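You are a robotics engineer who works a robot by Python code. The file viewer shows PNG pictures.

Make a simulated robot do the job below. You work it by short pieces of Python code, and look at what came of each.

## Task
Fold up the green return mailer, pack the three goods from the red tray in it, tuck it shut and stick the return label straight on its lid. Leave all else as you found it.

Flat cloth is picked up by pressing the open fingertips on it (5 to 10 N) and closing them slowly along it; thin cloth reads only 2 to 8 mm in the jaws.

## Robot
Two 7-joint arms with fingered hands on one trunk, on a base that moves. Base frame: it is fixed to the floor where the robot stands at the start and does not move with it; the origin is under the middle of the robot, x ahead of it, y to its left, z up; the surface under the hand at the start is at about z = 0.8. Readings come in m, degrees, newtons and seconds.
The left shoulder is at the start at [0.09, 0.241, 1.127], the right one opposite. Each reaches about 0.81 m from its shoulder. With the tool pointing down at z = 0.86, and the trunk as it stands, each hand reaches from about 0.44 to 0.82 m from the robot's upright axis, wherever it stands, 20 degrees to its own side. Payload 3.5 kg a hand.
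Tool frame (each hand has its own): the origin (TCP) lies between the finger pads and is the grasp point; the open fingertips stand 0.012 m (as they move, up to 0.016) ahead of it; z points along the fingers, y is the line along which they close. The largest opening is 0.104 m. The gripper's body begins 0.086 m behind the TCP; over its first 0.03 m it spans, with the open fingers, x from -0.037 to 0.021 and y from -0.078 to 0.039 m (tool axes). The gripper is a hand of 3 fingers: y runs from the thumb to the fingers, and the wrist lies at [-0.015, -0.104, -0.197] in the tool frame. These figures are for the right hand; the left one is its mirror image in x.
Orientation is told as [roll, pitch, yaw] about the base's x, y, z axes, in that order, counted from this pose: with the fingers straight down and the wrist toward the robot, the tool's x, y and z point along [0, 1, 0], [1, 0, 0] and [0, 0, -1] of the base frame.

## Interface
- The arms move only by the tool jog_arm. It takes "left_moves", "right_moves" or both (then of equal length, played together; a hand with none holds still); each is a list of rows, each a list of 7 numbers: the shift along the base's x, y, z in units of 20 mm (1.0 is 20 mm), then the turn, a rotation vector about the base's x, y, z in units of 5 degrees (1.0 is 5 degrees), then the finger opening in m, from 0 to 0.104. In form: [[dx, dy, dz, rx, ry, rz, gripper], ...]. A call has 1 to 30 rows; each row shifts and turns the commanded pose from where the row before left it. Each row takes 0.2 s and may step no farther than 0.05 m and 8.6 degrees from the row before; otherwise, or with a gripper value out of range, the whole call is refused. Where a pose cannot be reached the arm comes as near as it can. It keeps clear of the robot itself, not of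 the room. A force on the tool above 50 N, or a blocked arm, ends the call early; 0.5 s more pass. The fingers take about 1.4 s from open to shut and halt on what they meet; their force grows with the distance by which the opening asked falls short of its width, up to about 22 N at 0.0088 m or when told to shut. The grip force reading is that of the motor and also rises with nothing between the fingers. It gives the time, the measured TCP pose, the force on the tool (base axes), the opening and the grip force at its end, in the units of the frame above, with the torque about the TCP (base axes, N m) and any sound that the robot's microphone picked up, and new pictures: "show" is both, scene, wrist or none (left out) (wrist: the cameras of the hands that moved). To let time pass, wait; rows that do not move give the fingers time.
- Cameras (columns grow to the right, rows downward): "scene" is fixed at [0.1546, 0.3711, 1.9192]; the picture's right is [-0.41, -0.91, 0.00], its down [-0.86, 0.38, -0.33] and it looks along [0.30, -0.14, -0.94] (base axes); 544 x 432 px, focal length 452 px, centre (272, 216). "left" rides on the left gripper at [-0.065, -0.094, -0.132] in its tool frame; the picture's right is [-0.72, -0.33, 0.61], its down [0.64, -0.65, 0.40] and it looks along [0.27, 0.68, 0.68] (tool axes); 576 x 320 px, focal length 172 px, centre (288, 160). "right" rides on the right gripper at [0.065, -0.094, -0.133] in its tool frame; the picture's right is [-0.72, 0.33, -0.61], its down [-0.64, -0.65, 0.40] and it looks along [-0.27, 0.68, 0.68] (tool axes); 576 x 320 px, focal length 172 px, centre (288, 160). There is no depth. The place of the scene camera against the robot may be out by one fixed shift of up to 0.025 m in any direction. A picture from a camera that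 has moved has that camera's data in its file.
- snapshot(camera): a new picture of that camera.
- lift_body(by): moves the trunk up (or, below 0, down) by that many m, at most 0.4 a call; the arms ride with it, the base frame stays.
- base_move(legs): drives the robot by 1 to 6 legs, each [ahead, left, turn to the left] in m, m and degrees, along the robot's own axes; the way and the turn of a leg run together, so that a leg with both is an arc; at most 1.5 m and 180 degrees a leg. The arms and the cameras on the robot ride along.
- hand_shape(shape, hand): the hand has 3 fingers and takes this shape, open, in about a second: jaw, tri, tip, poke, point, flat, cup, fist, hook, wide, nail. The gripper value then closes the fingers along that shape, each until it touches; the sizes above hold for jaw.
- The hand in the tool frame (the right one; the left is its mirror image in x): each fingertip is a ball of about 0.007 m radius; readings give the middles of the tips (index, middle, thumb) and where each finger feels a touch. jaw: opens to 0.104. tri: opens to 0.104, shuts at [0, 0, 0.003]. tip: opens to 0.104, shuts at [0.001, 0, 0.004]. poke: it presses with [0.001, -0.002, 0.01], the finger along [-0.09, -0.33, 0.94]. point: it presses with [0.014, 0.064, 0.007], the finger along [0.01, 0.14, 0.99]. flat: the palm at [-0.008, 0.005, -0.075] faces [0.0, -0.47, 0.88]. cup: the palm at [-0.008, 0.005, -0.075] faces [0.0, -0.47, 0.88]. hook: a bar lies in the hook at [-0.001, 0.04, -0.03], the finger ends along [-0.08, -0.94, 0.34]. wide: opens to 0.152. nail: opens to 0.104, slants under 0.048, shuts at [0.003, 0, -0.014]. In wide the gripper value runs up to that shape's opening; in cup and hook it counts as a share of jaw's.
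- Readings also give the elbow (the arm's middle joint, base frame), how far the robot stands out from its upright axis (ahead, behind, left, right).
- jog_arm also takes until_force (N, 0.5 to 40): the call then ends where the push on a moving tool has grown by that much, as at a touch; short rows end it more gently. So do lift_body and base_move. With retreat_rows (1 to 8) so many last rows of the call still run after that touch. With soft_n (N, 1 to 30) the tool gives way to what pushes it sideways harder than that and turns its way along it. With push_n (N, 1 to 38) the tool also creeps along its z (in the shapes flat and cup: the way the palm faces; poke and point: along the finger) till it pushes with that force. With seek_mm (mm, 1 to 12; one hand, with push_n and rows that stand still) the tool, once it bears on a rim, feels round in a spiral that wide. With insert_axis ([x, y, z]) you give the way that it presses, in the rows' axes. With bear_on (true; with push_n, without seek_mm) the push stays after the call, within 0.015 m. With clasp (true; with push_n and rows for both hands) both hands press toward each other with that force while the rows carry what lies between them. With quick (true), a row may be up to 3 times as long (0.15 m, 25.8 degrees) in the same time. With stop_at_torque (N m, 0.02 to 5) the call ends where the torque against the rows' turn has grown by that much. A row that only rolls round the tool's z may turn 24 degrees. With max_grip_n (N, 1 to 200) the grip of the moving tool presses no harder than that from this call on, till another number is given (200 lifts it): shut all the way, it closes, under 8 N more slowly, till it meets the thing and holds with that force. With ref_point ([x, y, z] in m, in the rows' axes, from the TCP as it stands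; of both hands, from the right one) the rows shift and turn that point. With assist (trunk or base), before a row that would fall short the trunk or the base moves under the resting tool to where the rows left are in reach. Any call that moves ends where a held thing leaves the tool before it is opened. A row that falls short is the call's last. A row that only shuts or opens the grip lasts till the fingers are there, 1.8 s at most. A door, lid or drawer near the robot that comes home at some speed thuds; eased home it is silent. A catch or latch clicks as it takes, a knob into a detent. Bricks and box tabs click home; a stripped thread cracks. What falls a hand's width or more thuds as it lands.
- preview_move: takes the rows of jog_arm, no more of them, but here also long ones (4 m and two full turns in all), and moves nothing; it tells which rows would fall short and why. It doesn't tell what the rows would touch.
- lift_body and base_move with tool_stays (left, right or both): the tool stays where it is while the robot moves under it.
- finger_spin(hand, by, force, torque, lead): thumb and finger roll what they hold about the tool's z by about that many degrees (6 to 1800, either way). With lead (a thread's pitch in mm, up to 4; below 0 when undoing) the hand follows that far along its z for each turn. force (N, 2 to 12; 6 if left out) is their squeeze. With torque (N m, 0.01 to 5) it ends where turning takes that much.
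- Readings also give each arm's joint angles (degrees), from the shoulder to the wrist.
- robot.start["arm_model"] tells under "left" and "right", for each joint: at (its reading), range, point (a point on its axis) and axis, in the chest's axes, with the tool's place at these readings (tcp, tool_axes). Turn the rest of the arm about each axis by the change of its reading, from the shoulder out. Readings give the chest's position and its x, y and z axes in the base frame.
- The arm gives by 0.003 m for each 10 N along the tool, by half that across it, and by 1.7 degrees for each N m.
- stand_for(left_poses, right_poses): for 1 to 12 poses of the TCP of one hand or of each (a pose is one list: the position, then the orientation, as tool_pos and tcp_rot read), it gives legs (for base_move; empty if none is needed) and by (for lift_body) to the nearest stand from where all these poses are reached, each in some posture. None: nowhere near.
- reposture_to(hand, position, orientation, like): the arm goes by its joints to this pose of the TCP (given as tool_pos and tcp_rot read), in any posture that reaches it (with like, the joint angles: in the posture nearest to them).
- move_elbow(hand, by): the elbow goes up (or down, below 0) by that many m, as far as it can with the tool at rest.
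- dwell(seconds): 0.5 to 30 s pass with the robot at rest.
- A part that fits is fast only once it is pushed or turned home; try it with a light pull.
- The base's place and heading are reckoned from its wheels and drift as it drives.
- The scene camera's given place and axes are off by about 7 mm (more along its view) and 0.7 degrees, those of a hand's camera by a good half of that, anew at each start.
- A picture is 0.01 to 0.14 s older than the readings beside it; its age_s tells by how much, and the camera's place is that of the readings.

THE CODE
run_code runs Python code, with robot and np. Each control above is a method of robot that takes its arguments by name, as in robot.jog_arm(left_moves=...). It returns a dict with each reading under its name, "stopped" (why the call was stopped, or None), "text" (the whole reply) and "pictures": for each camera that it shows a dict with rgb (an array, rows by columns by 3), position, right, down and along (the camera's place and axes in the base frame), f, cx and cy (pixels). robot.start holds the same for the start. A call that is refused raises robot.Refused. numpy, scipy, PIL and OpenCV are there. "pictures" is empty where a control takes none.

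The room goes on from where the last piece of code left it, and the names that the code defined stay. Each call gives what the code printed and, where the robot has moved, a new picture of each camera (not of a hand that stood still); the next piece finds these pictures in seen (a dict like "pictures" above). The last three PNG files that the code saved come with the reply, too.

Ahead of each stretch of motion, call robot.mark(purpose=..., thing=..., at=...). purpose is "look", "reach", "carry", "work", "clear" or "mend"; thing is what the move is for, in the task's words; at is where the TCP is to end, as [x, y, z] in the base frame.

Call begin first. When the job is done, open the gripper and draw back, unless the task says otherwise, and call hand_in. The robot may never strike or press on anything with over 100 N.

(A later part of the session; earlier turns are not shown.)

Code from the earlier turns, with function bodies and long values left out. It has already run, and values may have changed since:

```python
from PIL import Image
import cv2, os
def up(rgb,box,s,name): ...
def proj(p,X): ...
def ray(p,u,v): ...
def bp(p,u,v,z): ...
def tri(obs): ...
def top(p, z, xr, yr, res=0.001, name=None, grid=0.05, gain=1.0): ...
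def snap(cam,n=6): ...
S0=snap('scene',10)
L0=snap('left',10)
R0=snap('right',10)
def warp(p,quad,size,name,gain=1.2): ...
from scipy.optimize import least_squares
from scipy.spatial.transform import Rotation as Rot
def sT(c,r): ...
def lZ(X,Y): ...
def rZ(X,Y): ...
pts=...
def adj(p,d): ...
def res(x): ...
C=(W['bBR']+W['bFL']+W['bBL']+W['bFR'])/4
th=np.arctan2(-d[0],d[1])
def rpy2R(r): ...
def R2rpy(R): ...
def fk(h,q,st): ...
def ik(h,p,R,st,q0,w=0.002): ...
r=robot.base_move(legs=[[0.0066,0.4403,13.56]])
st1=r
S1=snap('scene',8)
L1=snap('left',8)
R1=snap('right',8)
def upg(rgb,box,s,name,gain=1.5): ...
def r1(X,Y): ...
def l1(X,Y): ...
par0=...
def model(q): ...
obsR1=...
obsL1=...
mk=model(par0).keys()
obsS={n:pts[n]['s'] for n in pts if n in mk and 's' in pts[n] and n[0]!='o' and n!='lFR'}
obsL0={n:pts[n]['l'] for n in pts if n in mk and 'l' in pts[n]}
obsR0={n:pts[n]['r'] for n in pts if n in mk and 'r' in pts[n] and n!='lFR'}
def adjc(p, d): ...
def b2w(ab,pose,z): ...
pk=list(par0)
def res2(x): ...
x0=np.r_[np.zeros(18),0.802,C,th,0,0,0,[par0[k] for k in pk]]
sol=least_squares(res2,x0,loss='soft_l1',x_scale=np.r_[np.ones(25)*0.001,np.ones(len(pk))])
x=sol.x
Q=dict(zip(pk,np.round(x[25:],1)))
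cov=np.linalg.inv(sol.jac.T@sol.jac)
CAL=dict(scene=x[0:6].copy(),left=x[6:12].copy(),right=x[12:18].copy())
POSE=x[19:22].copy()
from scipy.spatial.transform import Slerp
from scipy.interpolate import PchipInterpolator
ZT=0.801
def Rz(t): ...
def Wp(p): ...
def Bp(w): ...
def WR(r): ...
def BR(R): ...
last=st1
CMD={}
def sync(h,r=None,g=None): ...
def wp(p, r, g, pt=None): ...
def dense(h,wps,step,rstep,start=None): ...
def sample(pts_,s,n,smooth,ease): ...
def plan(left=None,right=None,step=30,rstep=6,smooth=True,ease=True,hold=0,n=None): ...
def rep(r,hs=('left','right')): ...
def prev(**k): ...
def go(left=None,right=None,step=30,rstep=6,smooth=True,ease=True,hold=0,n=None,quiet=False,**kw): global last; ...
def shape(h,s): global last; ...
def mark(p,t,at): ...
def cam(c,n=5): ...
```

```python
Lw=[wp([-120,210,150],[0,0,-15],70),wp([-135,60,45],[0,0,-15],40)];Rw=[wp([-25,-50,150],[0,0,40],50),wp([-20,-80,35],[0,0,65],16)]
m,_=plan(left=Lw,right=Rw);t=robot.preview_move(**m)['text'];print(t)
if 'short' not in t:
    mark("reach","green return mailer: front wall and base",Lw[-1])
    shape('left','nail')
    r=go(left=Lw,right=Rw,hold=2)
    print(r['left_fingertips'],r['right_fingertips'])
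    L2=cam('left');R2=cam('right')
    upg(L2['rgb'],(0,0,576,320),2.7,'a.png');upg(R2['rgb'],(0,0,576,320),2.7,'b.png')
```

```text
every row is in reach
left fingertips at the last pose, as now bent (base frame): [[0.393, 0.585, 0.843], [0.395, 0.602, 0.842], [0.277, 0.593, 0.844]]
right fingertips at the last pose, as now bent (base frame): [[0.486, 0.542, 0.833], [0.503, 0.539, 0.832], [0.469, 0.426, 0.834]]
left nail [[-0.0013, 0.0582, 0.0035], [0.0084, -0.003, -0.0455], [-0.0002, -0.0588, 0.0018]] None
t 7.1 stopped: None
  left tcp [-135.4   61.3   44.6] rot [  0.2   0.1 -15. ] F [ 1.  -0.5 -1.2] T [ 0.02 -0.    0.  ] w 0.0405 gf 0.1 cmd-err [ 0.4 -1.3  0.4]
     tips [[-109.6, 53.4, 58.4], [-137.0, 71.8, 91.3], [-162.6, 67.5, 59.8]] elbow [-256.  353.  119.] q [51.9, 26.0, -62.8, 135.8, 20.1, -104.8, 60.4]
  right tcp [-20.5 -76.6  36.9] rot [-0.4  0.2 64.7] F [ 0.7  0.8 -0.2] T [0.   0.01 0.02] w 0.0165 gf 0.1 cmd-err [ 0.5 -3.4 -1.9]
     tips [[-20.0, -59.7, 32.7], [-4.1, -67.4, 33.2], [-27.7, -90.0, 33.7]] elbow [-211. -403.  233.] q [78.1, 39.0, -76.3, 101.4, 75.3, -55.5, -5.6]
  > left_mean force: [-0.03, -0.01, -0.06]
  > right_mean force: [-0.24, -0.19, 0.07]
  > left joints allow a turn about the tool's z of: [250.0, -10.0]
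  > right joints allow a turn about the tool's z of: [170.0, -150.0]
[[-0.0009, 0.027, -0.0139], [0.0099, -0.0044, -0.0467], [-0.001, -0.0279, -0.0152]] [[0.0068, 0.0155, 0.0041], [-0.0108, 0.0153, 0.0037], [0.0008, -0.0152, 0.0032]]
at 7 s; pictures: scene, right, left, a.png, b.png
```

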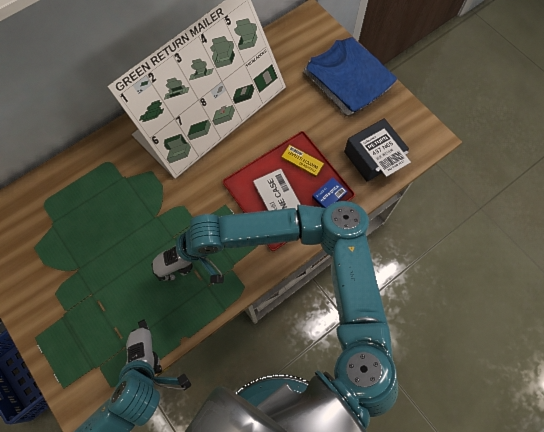

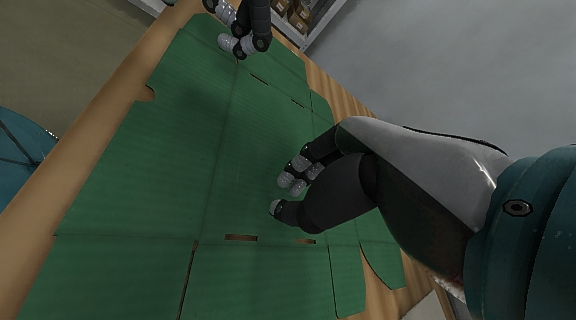

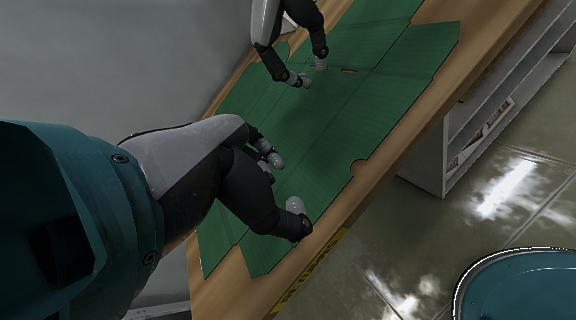

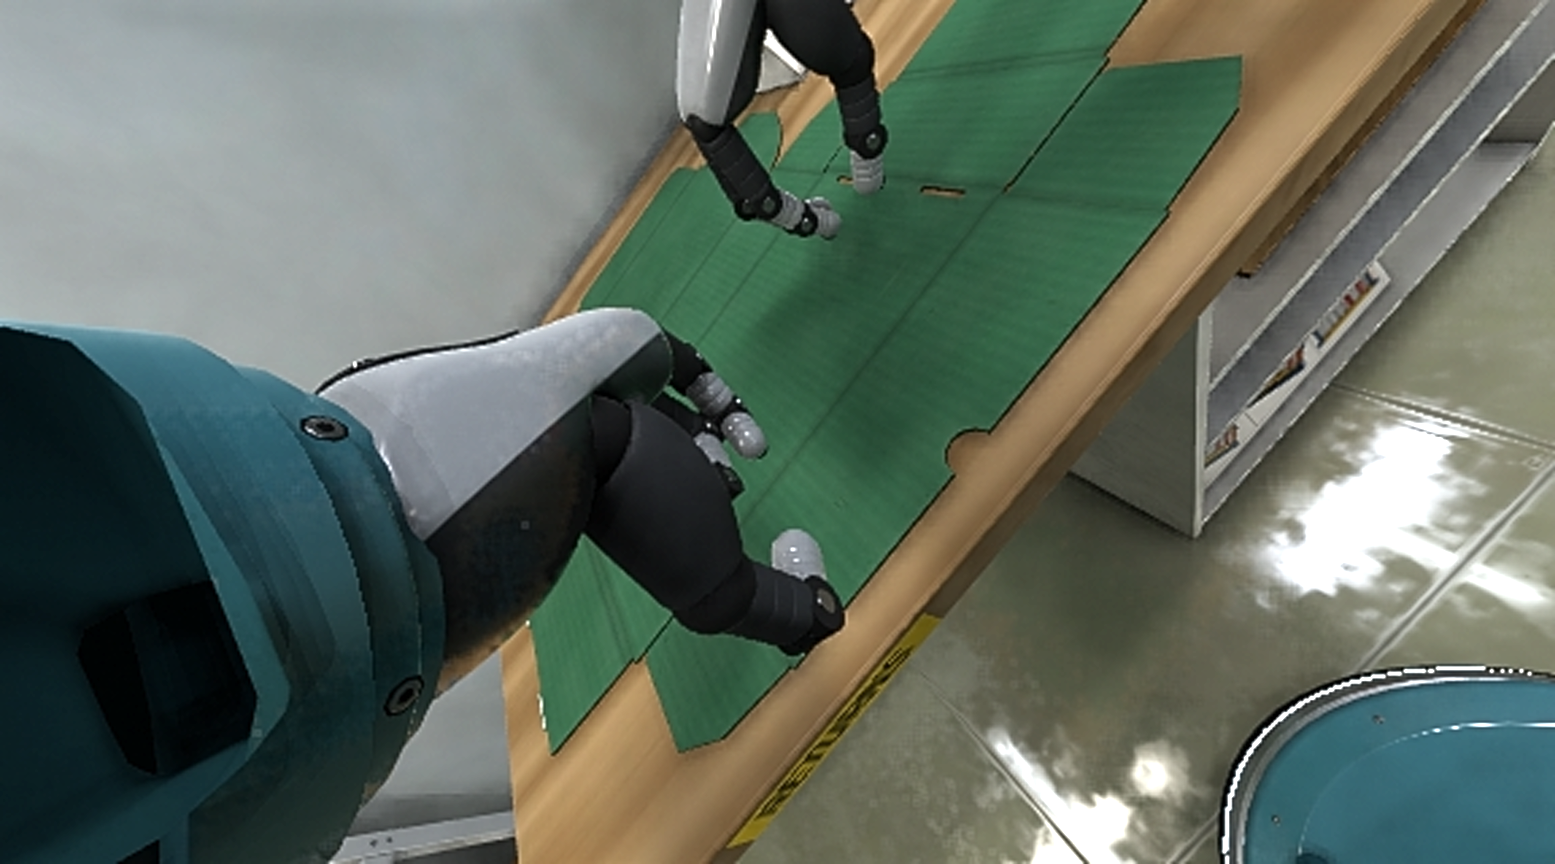

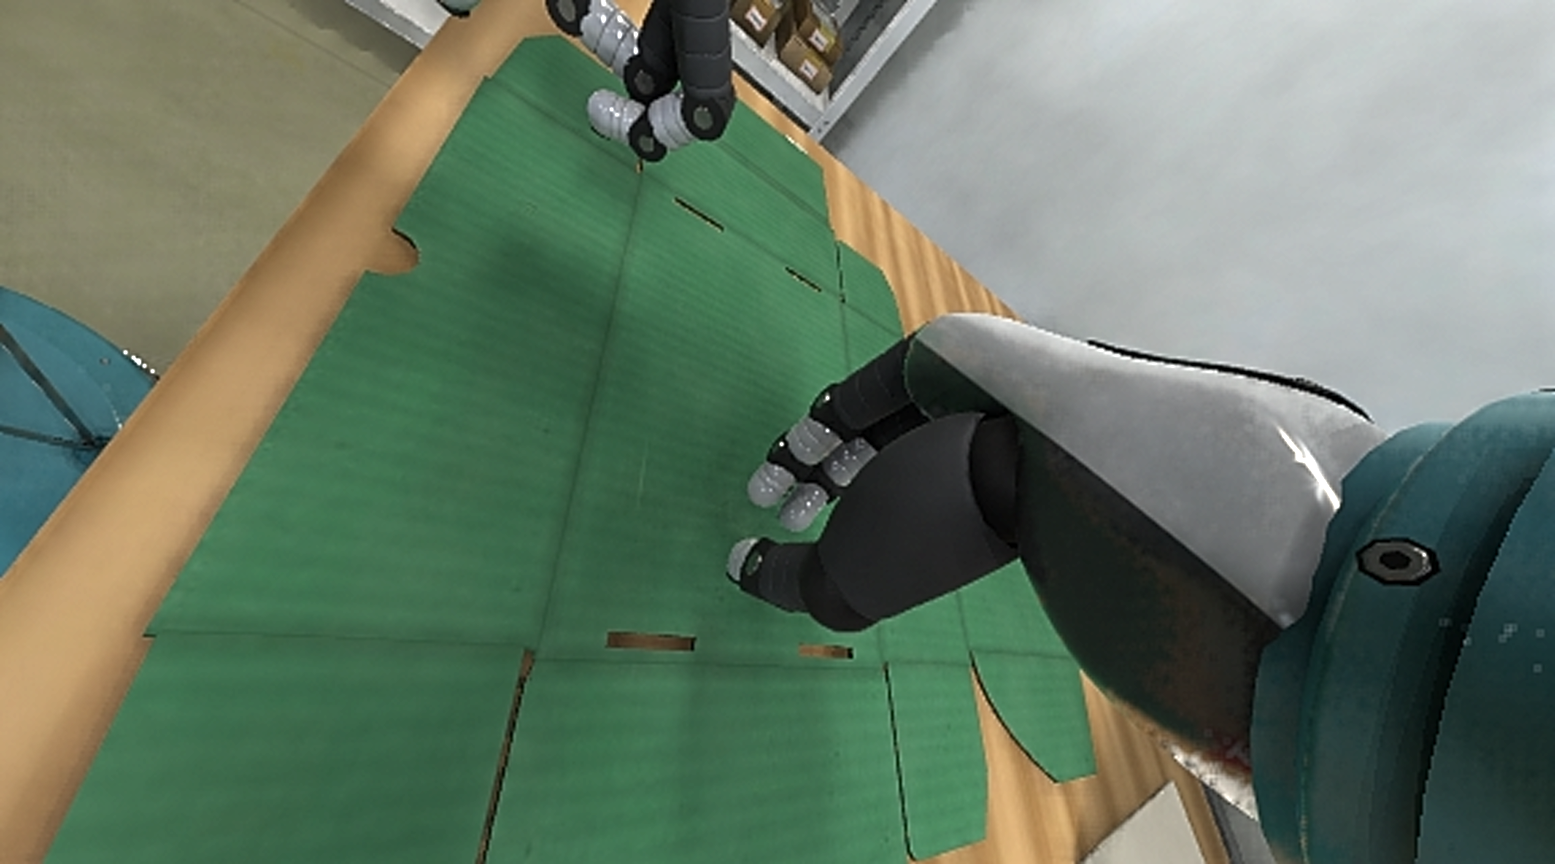

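```python
upg(R2['rgb'],(185,0,285,70),14,'a.png',1.8)
upg(L2['rgb'],(240,125,330,255),10,'b.png',1.8)
upg(robot.start['pictures']['left']['rgb'],(235,115,345,265),8,'c.png',1.8)
print(last['text'])
```

```text
clock: 7.1
left_tool_pos: [0.3346, 0.5924, 0.8456]
left_tcp_rot: [0.2, 0.1, -1.3]
left_contact_force: [1.1, -0.2, -1.2]
left_mean force: [-0.03, -0.01, -0.06]
left_torque: [0.02, 0.0, 0.0]
left_gripper_width: 0.0405
left_gripper_force: 0.1
left_shape: nail
left_fingertips: [[-0.0009, 0.027, -0.0139], [0.0099, -0.0044, -0.0467], [-0.001, -0.0279, -0.0152]]
left_joint angles: [51.9, 26.0, -62.8, 135.8, 20.1, -104.8, 60.4]
left_elbow: [0.1477, 0.847, 0.9202]
right_tool_pos: [0.479, 0.4858, 0.8379]
right_tcp_rot: [-0.4, 0.2, 78.4]
right_contact_force: [0.5, 0.9, -0.2]
right_mean force: [-0.24, -0.19, 0.07]
right_torque: [0.0, 0.01, 0.02]
right_gripper_width: 0.0165
right_gripper_force: 0.1
right_shape: jaw
right_fingertips: [[0.0068, 0.0155, 0.0041], [-0.0108, 0.0153, 0.0037], [0.0008, -0.0152, 0.0032]]
right_joint angles: [78.1, 39.0, -76.3, 101.4, 75.3, -55.5, -5.6]
right_elbow: [0.3716, 0.1231, 1.0337]
left joints allow a turn about the tool's z of: [250.0, -10.0]
right joints allow a turn about the tool's z of: [170.0, -150.0]
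trunk travel left (down, up): [-0.225, 0.529]
robot x, y, heading: [-0.0439, 0.4399, 14.1]
stands out: [0.561, 0.24, 0.42, 0.478]
chest position: [0.0246, 0.4557, 1.1303]
chest axes: [[0.9518, 0.2358, -0.1961], [-0.2404, 0.9707, 0.0], [0.1904, 0.0472, 0.9806]]
at 7 s; pictures: a.png, b.png, c.png
```

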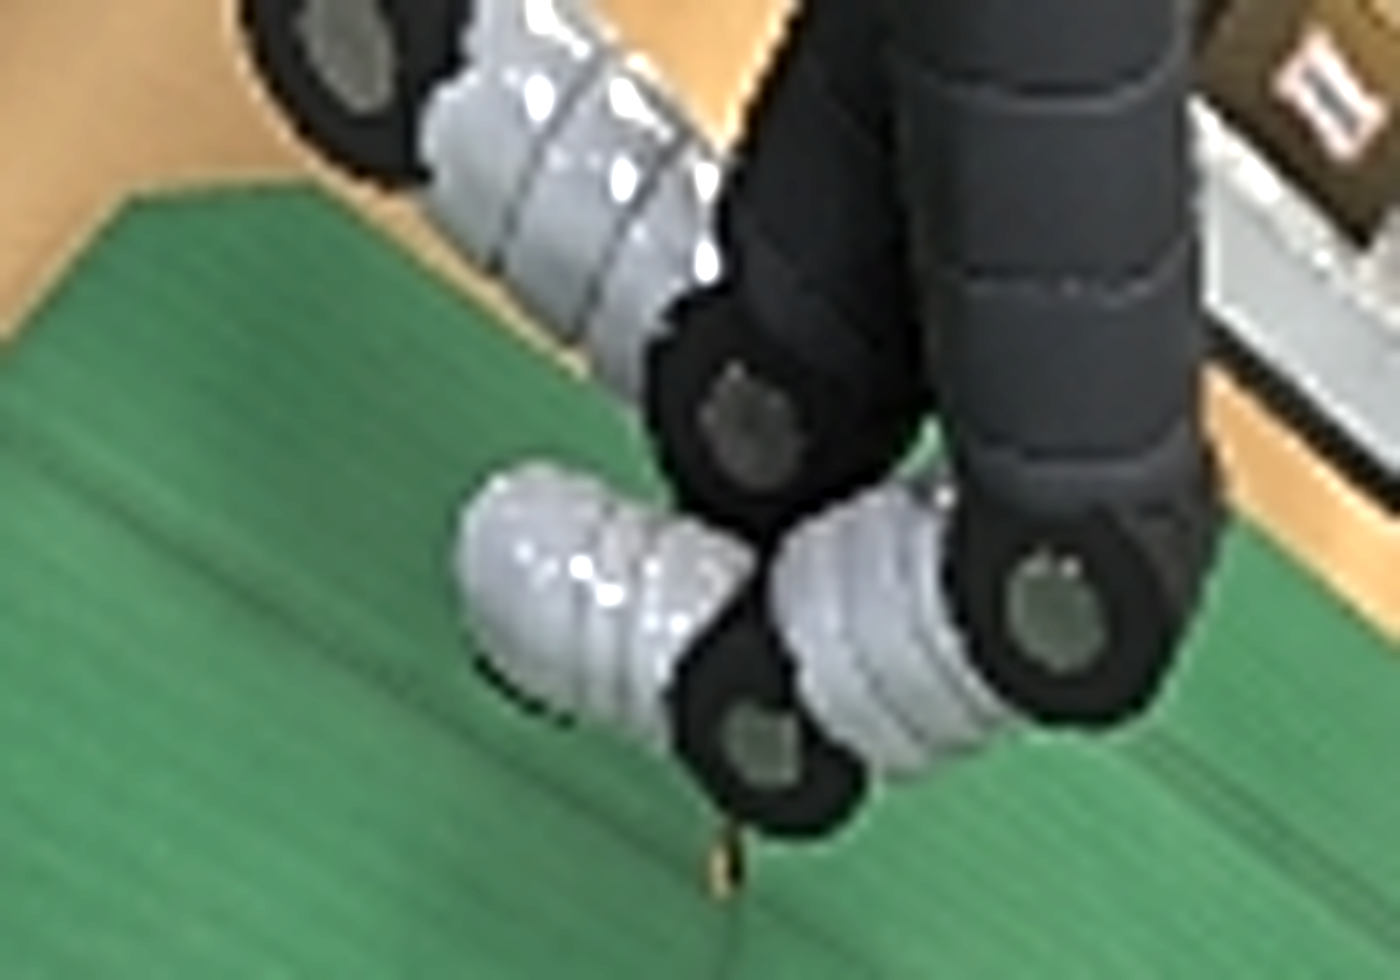

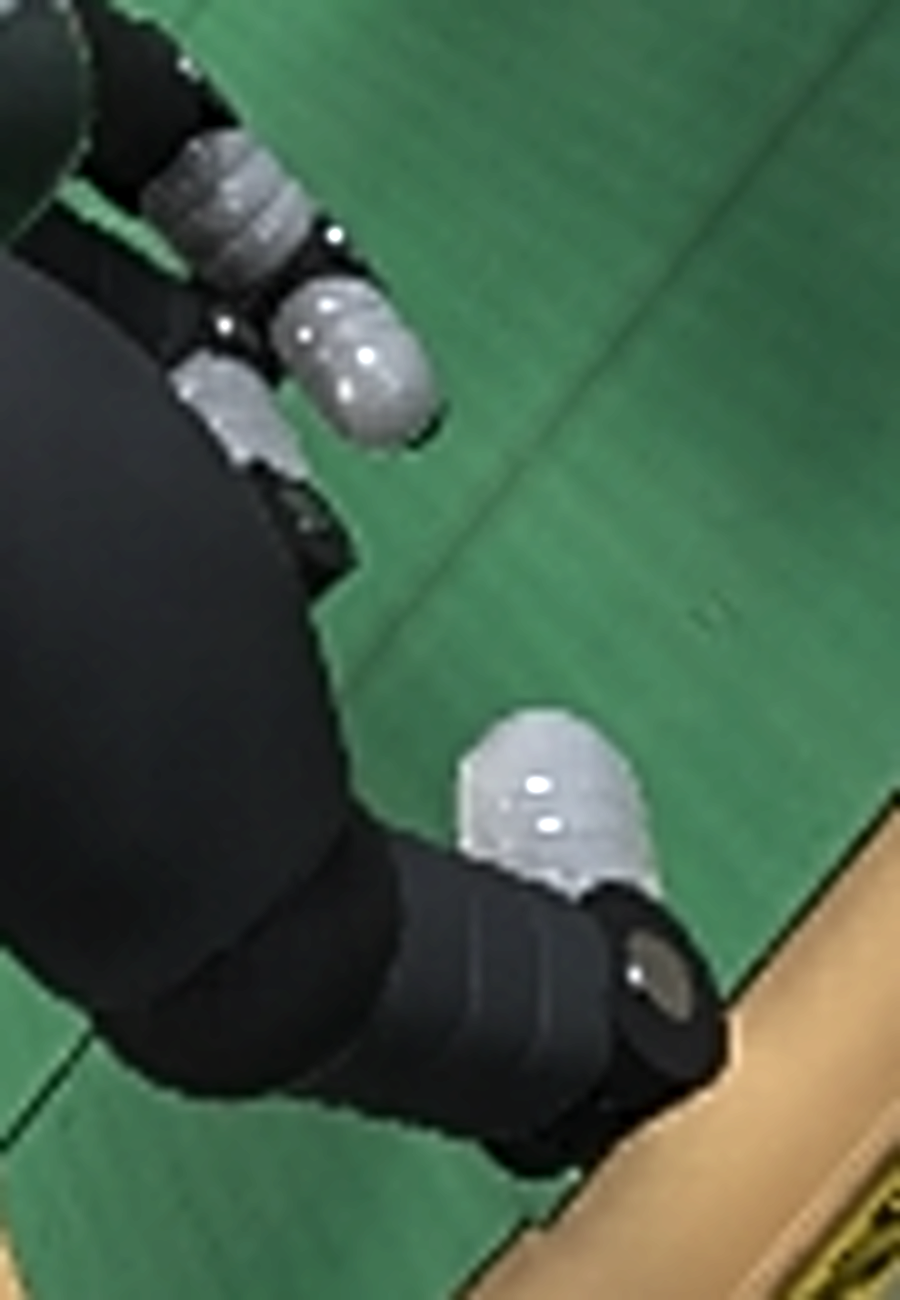

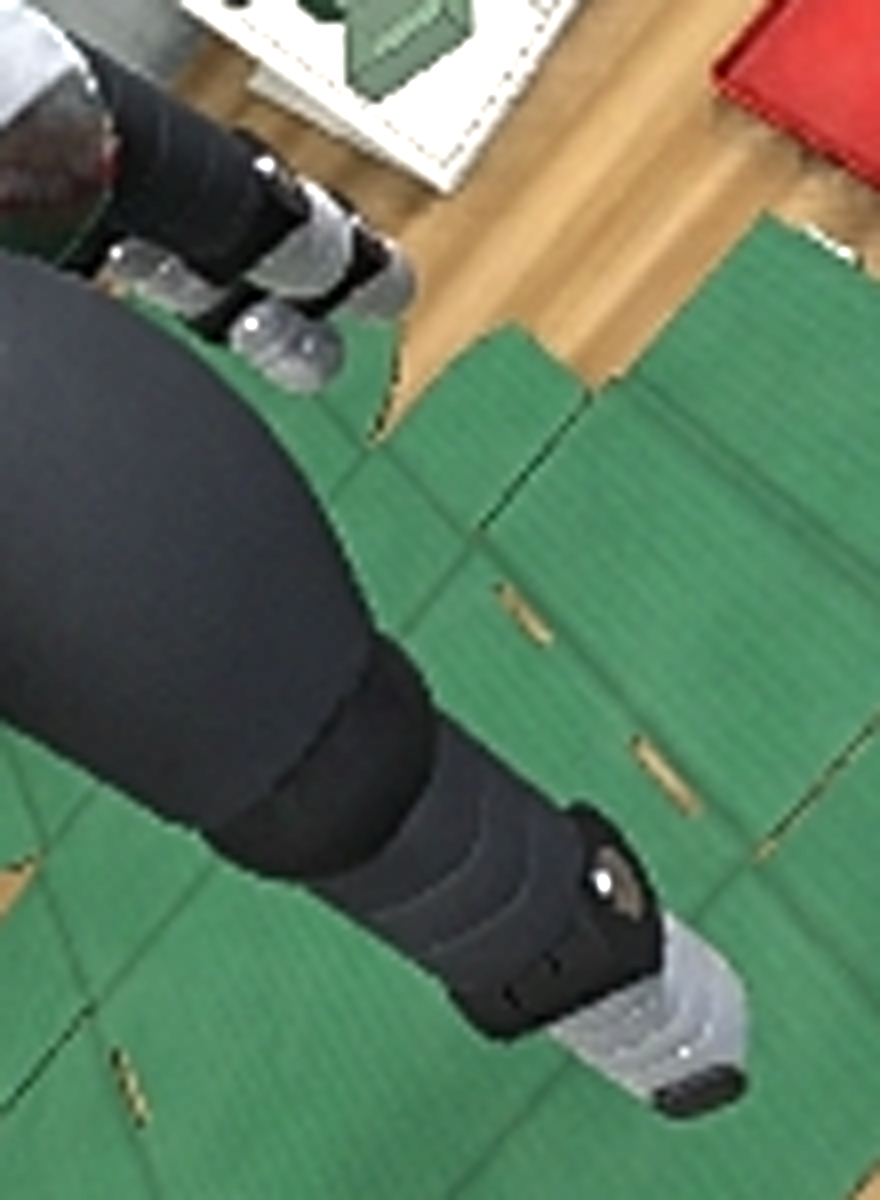

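```python
def toolpt(h,X,r=None):
    r=r or last;return np.round(rpy2R(r[h+'_tcp_rot']).T@(X-np.array(r[h+'_tool_pos']))*1000,1)
X,e=tri([(R2,209.6,3.2),(L2,306,222)]);print('thumb IP',toolpt('left',X),e)
for nm,uv in(('idx tip',(185+545/14,570/14)),('idx DIP',(239.4,53)),('idx PIP',(185+1055/14,610/14)),('nail',(185+490/14,680/14))):
    o,d=ray(R2,*uv);Rl=rpy2R(last['left_tcp_rot']);o2=Rl.T@(o-np.array(last['left_tool_pos']));d2=Rl.T@d
    xx=-0.001 if nm in('idx tip','nail') else -0.008
    print(nm,np.round((o2+d2*(xx-o2[0])/d2[0])*1000,1))
for h in('left','right'): sync(h)
mark("work","green return mailer: hold the base down",[-20,-77,13])
r=go(right=[wp([-20,-77,6],[0,0,65],16)],step=6,until_force=3)
```

```text
thumb IP [ 13.3 -18.3  -7.3] [array([-26.6,   1.7]), array([-23.6, -10.5])]
idx tip [ -1.   27.6 -15.5]
idx DIP [ -8.   45.2 -20.5]
idx PIP [ -8.   56.7 -41.5]
nail [-1.  27.1 -5.9]
t 8.9 stopped: stopped in row 6 (right hand): the force on the tool changed by as much as was asked; the commanded pose now lies on the row's line, as far along as the tool got
  left tcp [-135.4   61.5   44.6] rot [  0.1   0.1 -14.8] F [-0.5  0.5 -0.2] T [0.03 0.02 0.01] w 0.0405 gf 0.0 cmd-err [-0.  -0.2  0. ]
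     tips [[-109.5, 53.7, 58.5], [-137.0, 72.1, 91.3], [-162.6, 67.7, 59.8]] elbow [-256.  353.  119.] q [51.9, 26.0, -62.8, 135.8, 20.1, -104.8, 60.4]
  right tcp [-19.6 -79.   12.9] rot [ 0.2  0.  65.2] F [ 0.2 -0.   1. ] T [0.   0.01 0.03] w 0.0164 gf 0.1 cmd-err [0. 0. 0.]
     tips [[-19.3, -62.1, 8.8], [-3.4, -69.7, 9.2], [-26.8, -92.5, 9.7]] elbow [-217. -401.  224.] q [75.6, 38.6, -76.7, 99.3, 75.0, -53.4, -8.3]
  > right_touch: [-, -, [0.0044, -0.0193, 0.0119]]
  > right joints allow a turn about the tool's z of: [170.0, -150.0]
  > stopped in row 6 (right hand): the force on the tool changed by as much as was asked; the commanded pose now lies on the row's line, as far along as the tool got
at 9 s; pictures: scene, right
```

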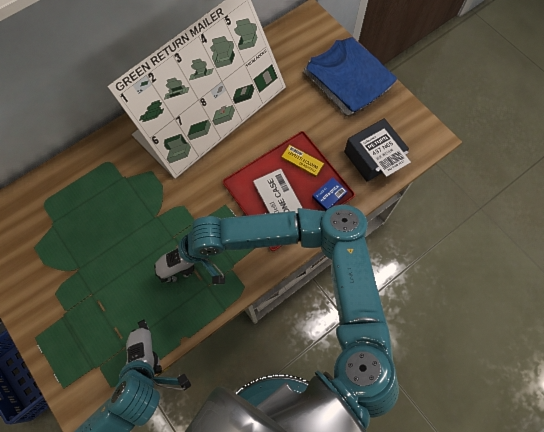

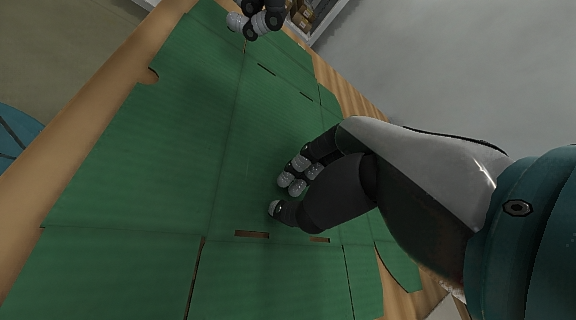

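```python
r=go(right=[list(CMD['right'])],hold=3,push_n=8,bear_on=True)
def topb(p,z,ar,br,res=0.4,name=None,grid=20,gain=1.6,lines=None):
    A=np.arange(ar[1],ar[0],-res);B=np.arange(br[1],br[0],-res);AA,BB=np.meshgrid(A,B,indexing='ij')
    c,s=np.cos(POSE[2]),np.sin(POSE[2])
    Wd=np.stack([POSE[0]+(c*AA-s*BB)/1000,POSE[1]+(s*AA+c*BB)/1000,np.full_like(AA,ZT+z/1000)],-1)
    uv=proj(p,Wd).astype(np.float32);uv[((Wd-p['position'])@np.array(p['along']))<=0]=-100
    im=np.clip(cv2.remap(p['rgb'],uv[...,0]-0.5,uv[...,1]-0.5,cv2.INTER_CUBIC)*gain,0,255).astype(np.uint8).copy()
    f=lambda a,b:(int(round((br[1]-b)/res)),int(round((ar[1]-a)/res)))
    for a in np.arange(np.ceil(ar[0]/grid)*grid,ar[1],grid):
        cv2.putText(im,'%d'%a,(2,f(a,0)[1]+4),0,0.4,(255,255,0),1)
        for b in np.arange(np.ceil(br[0]/grid)*grid,br[1],grid): cv2.drawMarker(im,f(a,b),(255,255,0),cv2.MARKER_CROSS,4,1)
    for b in np.arange(np.ceil(br[0]/grid)*grid,br[1],grid): cv2.putText(im,'%d'%b,(f(0,b)[0]-12,12),0,0.4,(255,255,0),1)
    for l in lines or []:
        for u,v in zip(l,l[1:]): cv2.line(im,f(*u[:2]),f(*v[:2]),(255,0,255),1)
    if name: Image.fromarray(im).save(name)
    return im
def flat_lines():
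    L=[]
    for s in(1,-1):
        L+=[[(78,0),(78,s*119),(-78,s*119),(-78,0)],[(-153,0),(-153,s*119),(-152,s*160),(-135.6,s*191),(-80,s*191),(-80,s*119)],[(153,0),(153,s*119),(152,s*160),(135.6,s*191),(80,s*191),(80,s*119)],[(78,s*119),(78,s*199),(71,s*207),(71,s*279),(-71,s*279),(-71,s*207),(-78,s*199),(-78,s*119)],[(153,s*111),(303.6,s*111),(303.6,0)],[(303,s*111),(273,s*177),(218.5,s*177)]]
    return L
R2b=cam('right');L2=cam('left')
topb(L2,1,(-200,120),(-220,220),0.35,'a.png',lines=flat_lines());topb(R2b,1,(-200,120),(-220,220),0.35,'b.png',lines=flat_lines())
```

```text
t 10.2 stopped: None
  left tcp [-135.9   61.4   44.9] rot [  0.1   0.1 -15. ] F [-0.4  0.6 -0.4] T [ 0.01  0.02 -0.01] w 0.0405 gf 0.1 cmd-err [ 0.5 -0.1 -0.3]
     tips [[-110.0, 53.5, 58.8], [-137.5, 72.0, 91.6], [-163.1, 67.7, 60.1]] elbow [-255.  355.  122.] q [51.9, 26.0, -62.8, 135.8, 20.1, -104.8, 60.4]
  right tcp [-20.  -79.1  13.4] rot [ 0.1  0.  65.2] F [-0.8 -1.5  9.1] T [-0.13  0.11 -0.01] w 0.0133 gf 0.1 cmd-err [0. 0. 0.]
     tips [[-19.6, -62.1, 9.3], [-3.7, -69.7, 9.7], [-26.7, -93.2, 9.8]] elbow [-218. -401.  223.] q [75.6, 38.5, -76.6, 99.2, 75.0, -53.4, -8.3]
  > left_mean force: [0.17, 0.01, 0.09]
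  > right_mean force: [-0.54, -1.03, 7.32]
  > right_still pressing with: 8
  > right_touch: [[0.0097, 0.0151, 0.0134], -, [0.0031, -0.0189, 0.0126]]
  > right joints allow a turn about the tool's z of: [180.0, -150.0]
at 10 s; pictures: scene, right, a.png, b.png
```

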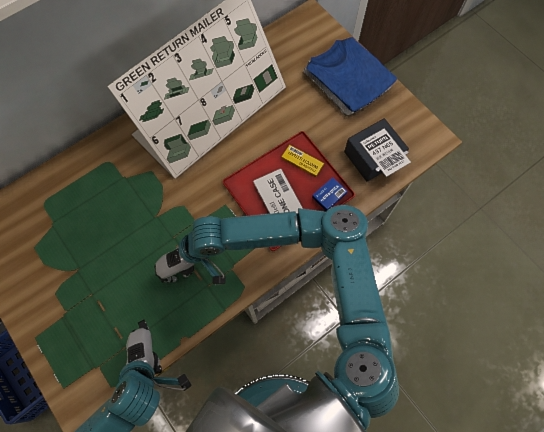

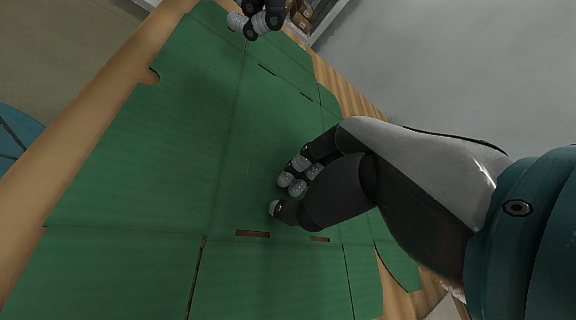

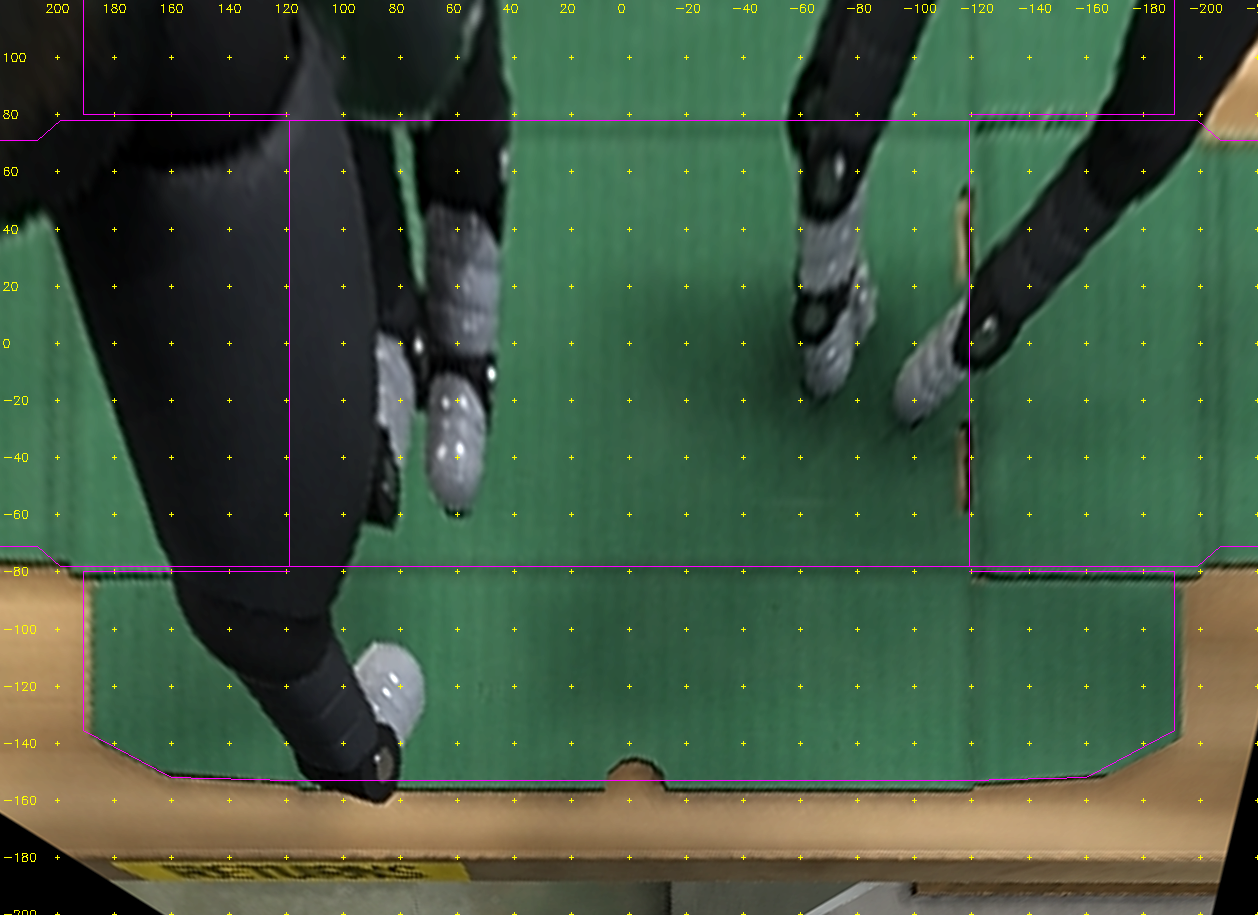

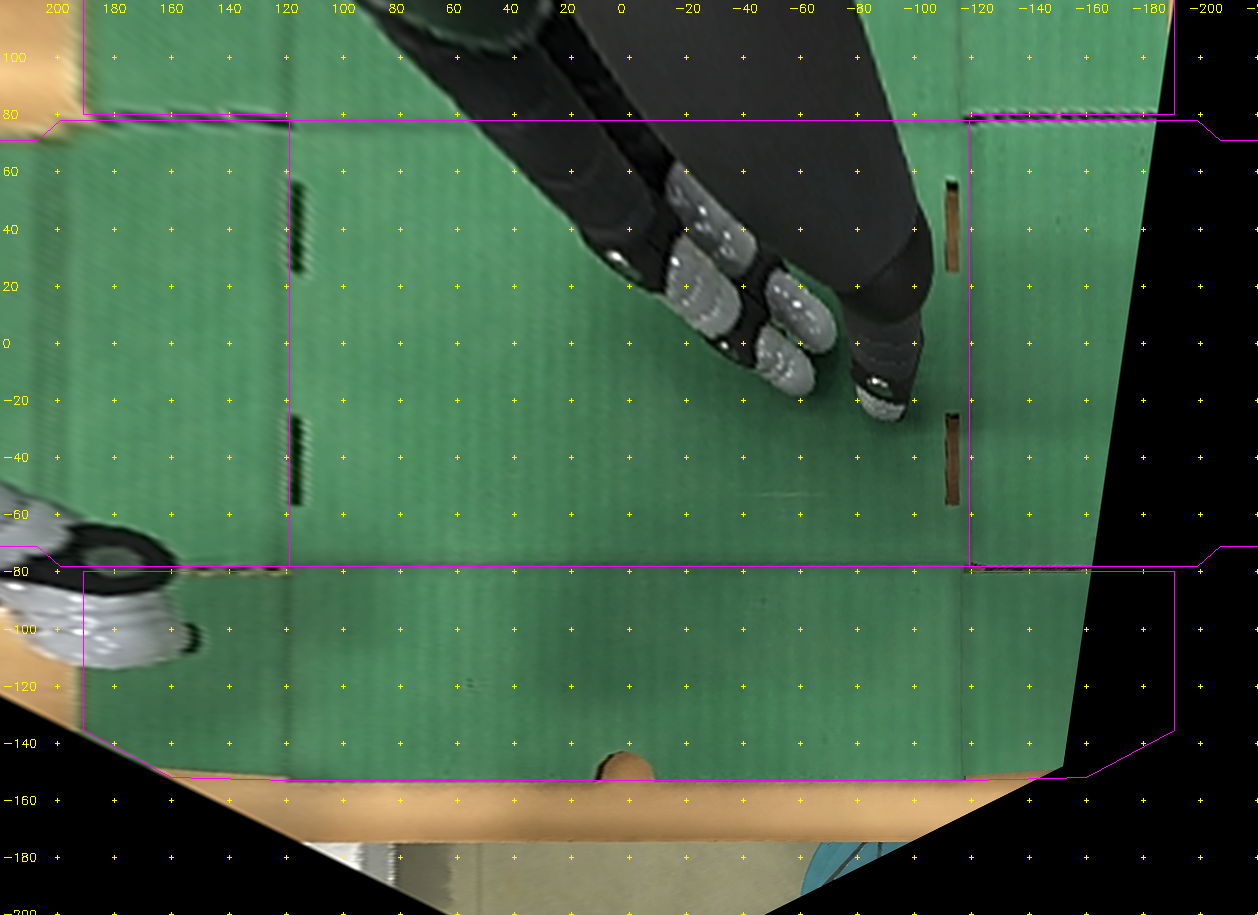

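```python
ZT=0.7995
TH_L=[-1,-27.9,-15.2]
oF=[0,-13,-8]
mark("reach","green return mailer: front wall edge",wp([-165,55,9],oF,40,TH_L))
r=go(left=[wp([-165,56,20],oF,40,TH_L)],step=18,rstep=5,quiet=True)
r=go(left=[wp([-165,55,4],oF,40,TH_L)],step=3,until_force=2,ease=False)
L3=cam('left');R3=cam('right')
upg(L3['rgb'],(230,120,370,260),8,'a.png',1.8);upg(R3['rgb'],(110,0,290,100),8,'b.png',1.8)
```

```text
t 11.9 stopped: stopped in row 2 (right hand): the held thing left the tool; the commanded pose is now the measured one
  left tcp [-135.4   52.6   11.9] rot [ -0.1 -12.8  -8. ] F [ 0.2  0.5 -0.3] T [-0.01 -0.01 -0.02] w 0.0406 gf 0.0 cmd-err [0. 0. 0.]
     tips [[-112.5, 48.5, 31.4], [-148.4, 64.6, 56.4], [-165.8, 56.0, 20.5]] elbow [-289.  357.   96.] q [44.5, 26.8, -74.6, 135.5, -7.5, -99.3, 68.8]
  right tcp [-18.7 -77.9  13.9] rot [ 0.2 -0.2 65.3] F [1.3 0.5 4.8] T [ 0.06 -0.    0.  ] w 0.0133 gf 7.3 cmd-err [-1.2 -1.1  1. ]
     tips [[-20.2, -67.4, 12.4], [-3.8, -72.2, 11.1], [-21.4, -83.3, 13.2]] elbow [-218. -405.  219.] q [75.3, 38.4, -76.6, 98.9, 75.0, -52.9, -8.6]
  > right_still pressing with: 8
  > right_touch: [[0.01, 0.0091, 0.0113], -, -]
  > left joints allow a turn about the tool's z of: [300.0, -50.0]
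  > stopped in row 2 (right hand): the held thing left the tool; the commanded pose is now the measured one
at 12 s; pictures: scene, left, a.png, b.png
```

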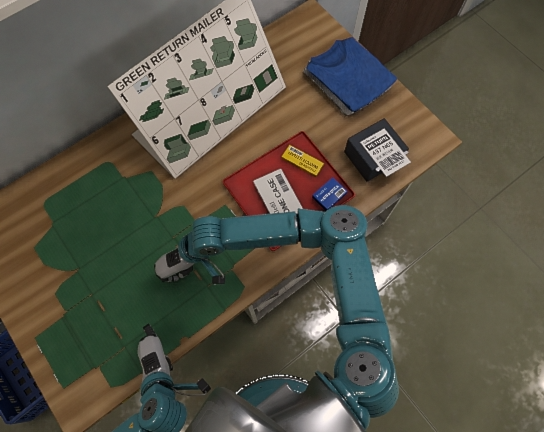

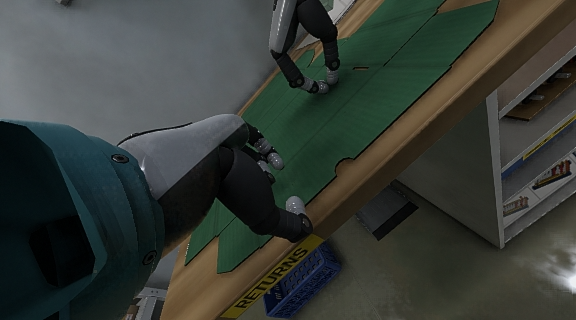

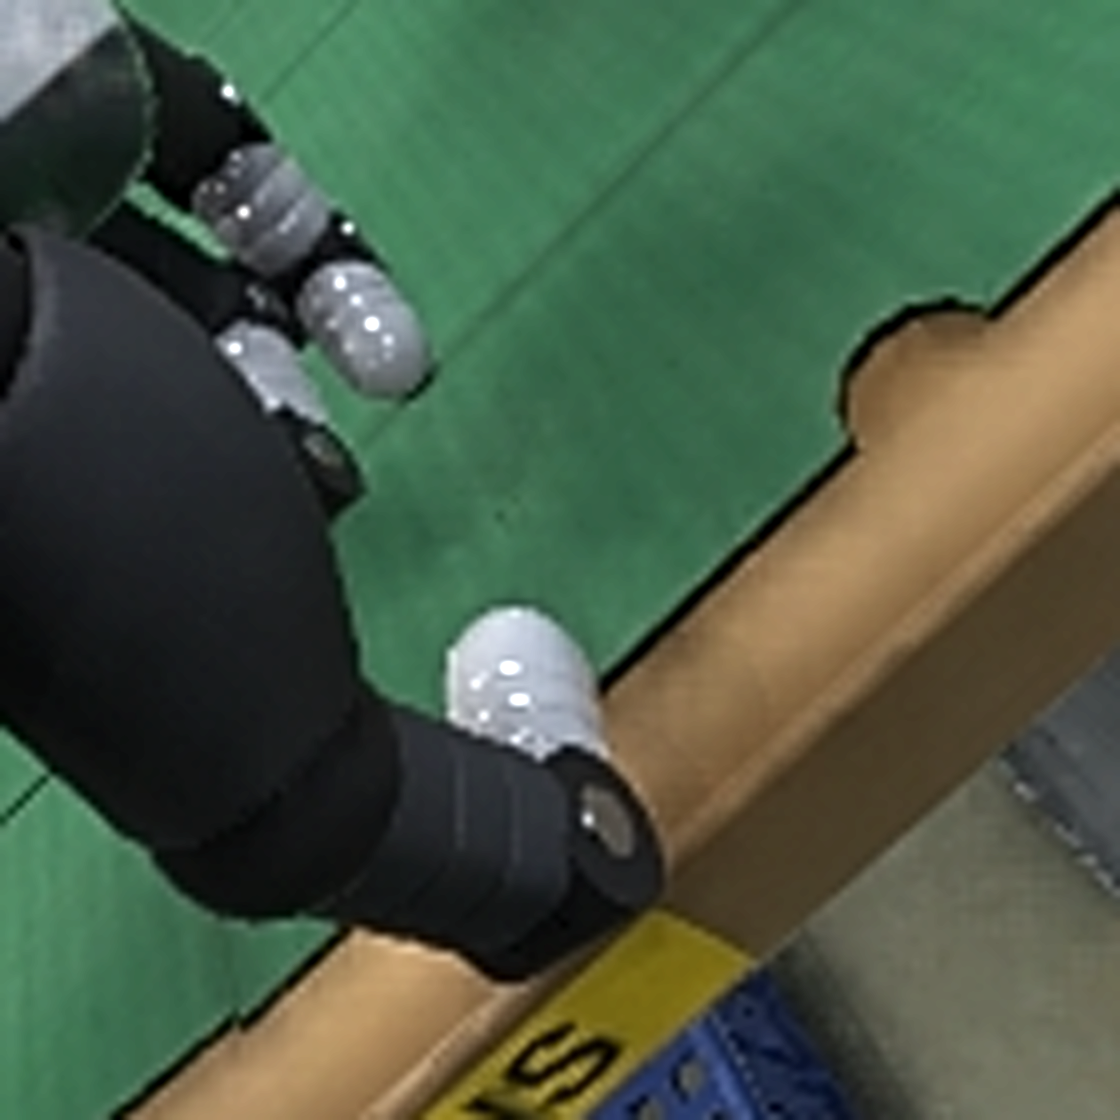

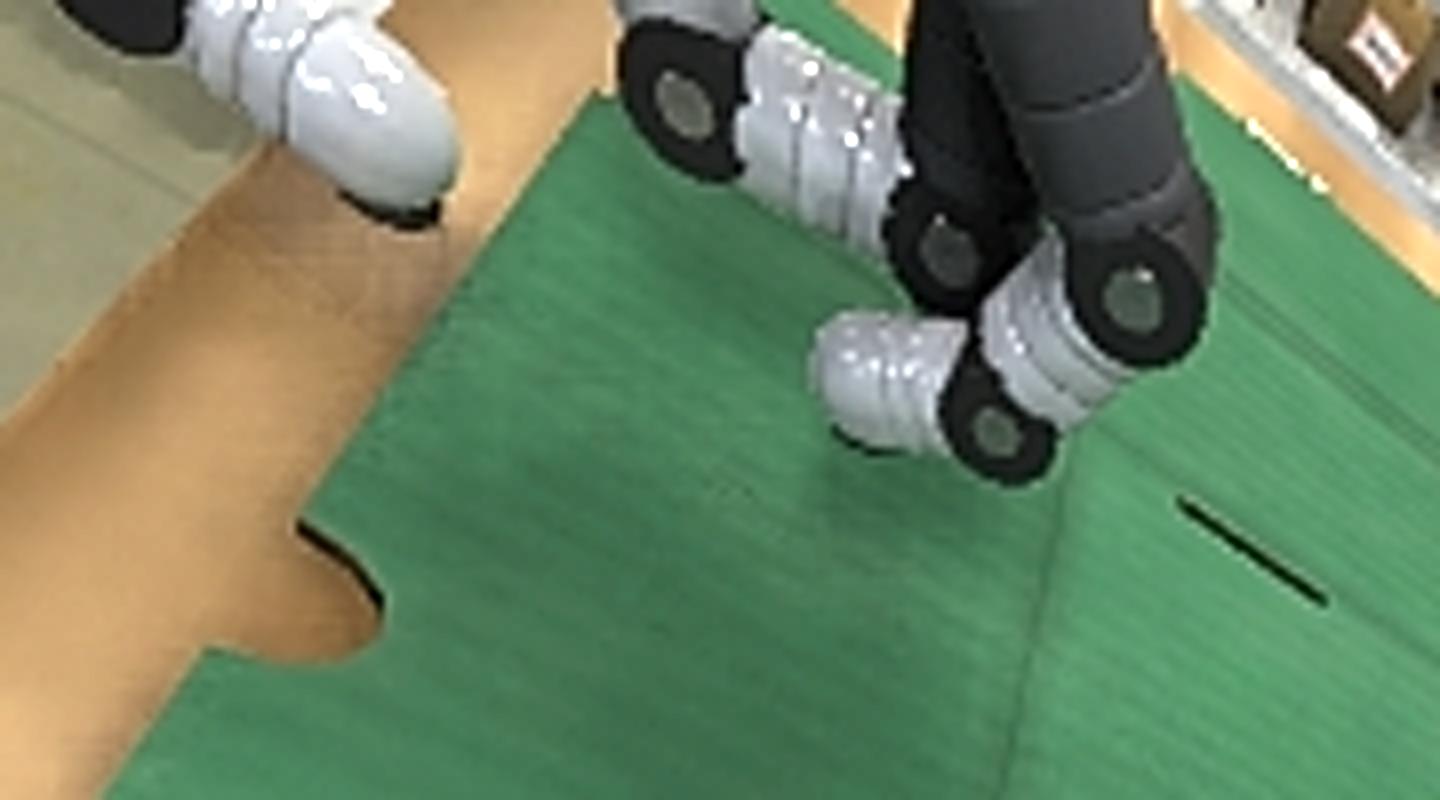

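```python
r=go(left=[wp([-165,55,4],oF,40,TH_L)],step=3,until_force=2,ease=False)
L3=cam('left');R3=cam('right')
topb(R3,2.5,(-200,120),(-220,220),0.35,'a.png',lines=flat_lines());upg(R3['rgb'],(110,0,290,100),8,'b.png',1.8)
```

```text
t 13.7 stopped: stopped in row 6 (left hand): the force on the tool changed by as much as was asked; the commanded pose now lies on the row's line, as far along as the tool got
  left tcp [-135.5   52.1    1.2] rot [ -0.1 -12.8  -8. ] F [ 0.1  0.3 -0.4] T [ 0.   -0.02  0.  ] w 0.0406 gf 0.1 cmd-err [0. 0. 0.]
     tips [[-112.6, 47.9, 20.7], [-148.6, 64.0, 45.7], [-165.9, 55.4, 9.8]] elbow [-298.  357.   90.] q [43.5, 27.2, -75.1, 134.0, -8.6, -97.2, 69.3]
  right tcp [-18.5 -77.9  16.3] rot [ 0.1 -0.6 65.1] F [ 1.   0.3 10.4] T [-0.01  0.08 -0.02] w 0.018 gf 0.0 cmd-err [-1.4 -1.2 -1.4]
     tips [[-16.6, -58.7, 11.6], [-1.7, -69.0, 12.4], [-25.7, -95.7, 12.9]] elbow [-218. -403.  223.] q [75.3, 38.6, -76.4, 99.2, 75.0, -52.8, -8.5]
  > right_still pressing with: 8
  > right_touch: [[0.0092, 0.0174, 0.0128], -, [0.0028, -0.0234, 0.0117]]
  > left joints allow a turn about the tool's z of: [310.0, -50.0]
  > stopped in row 6 (left hand): the force on the tool changed by as much as was asked; the commanded pose now lies on the row's line, as far along as the tool got
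at 14 s; pictures: scene, right, left, a.png, b.png
```

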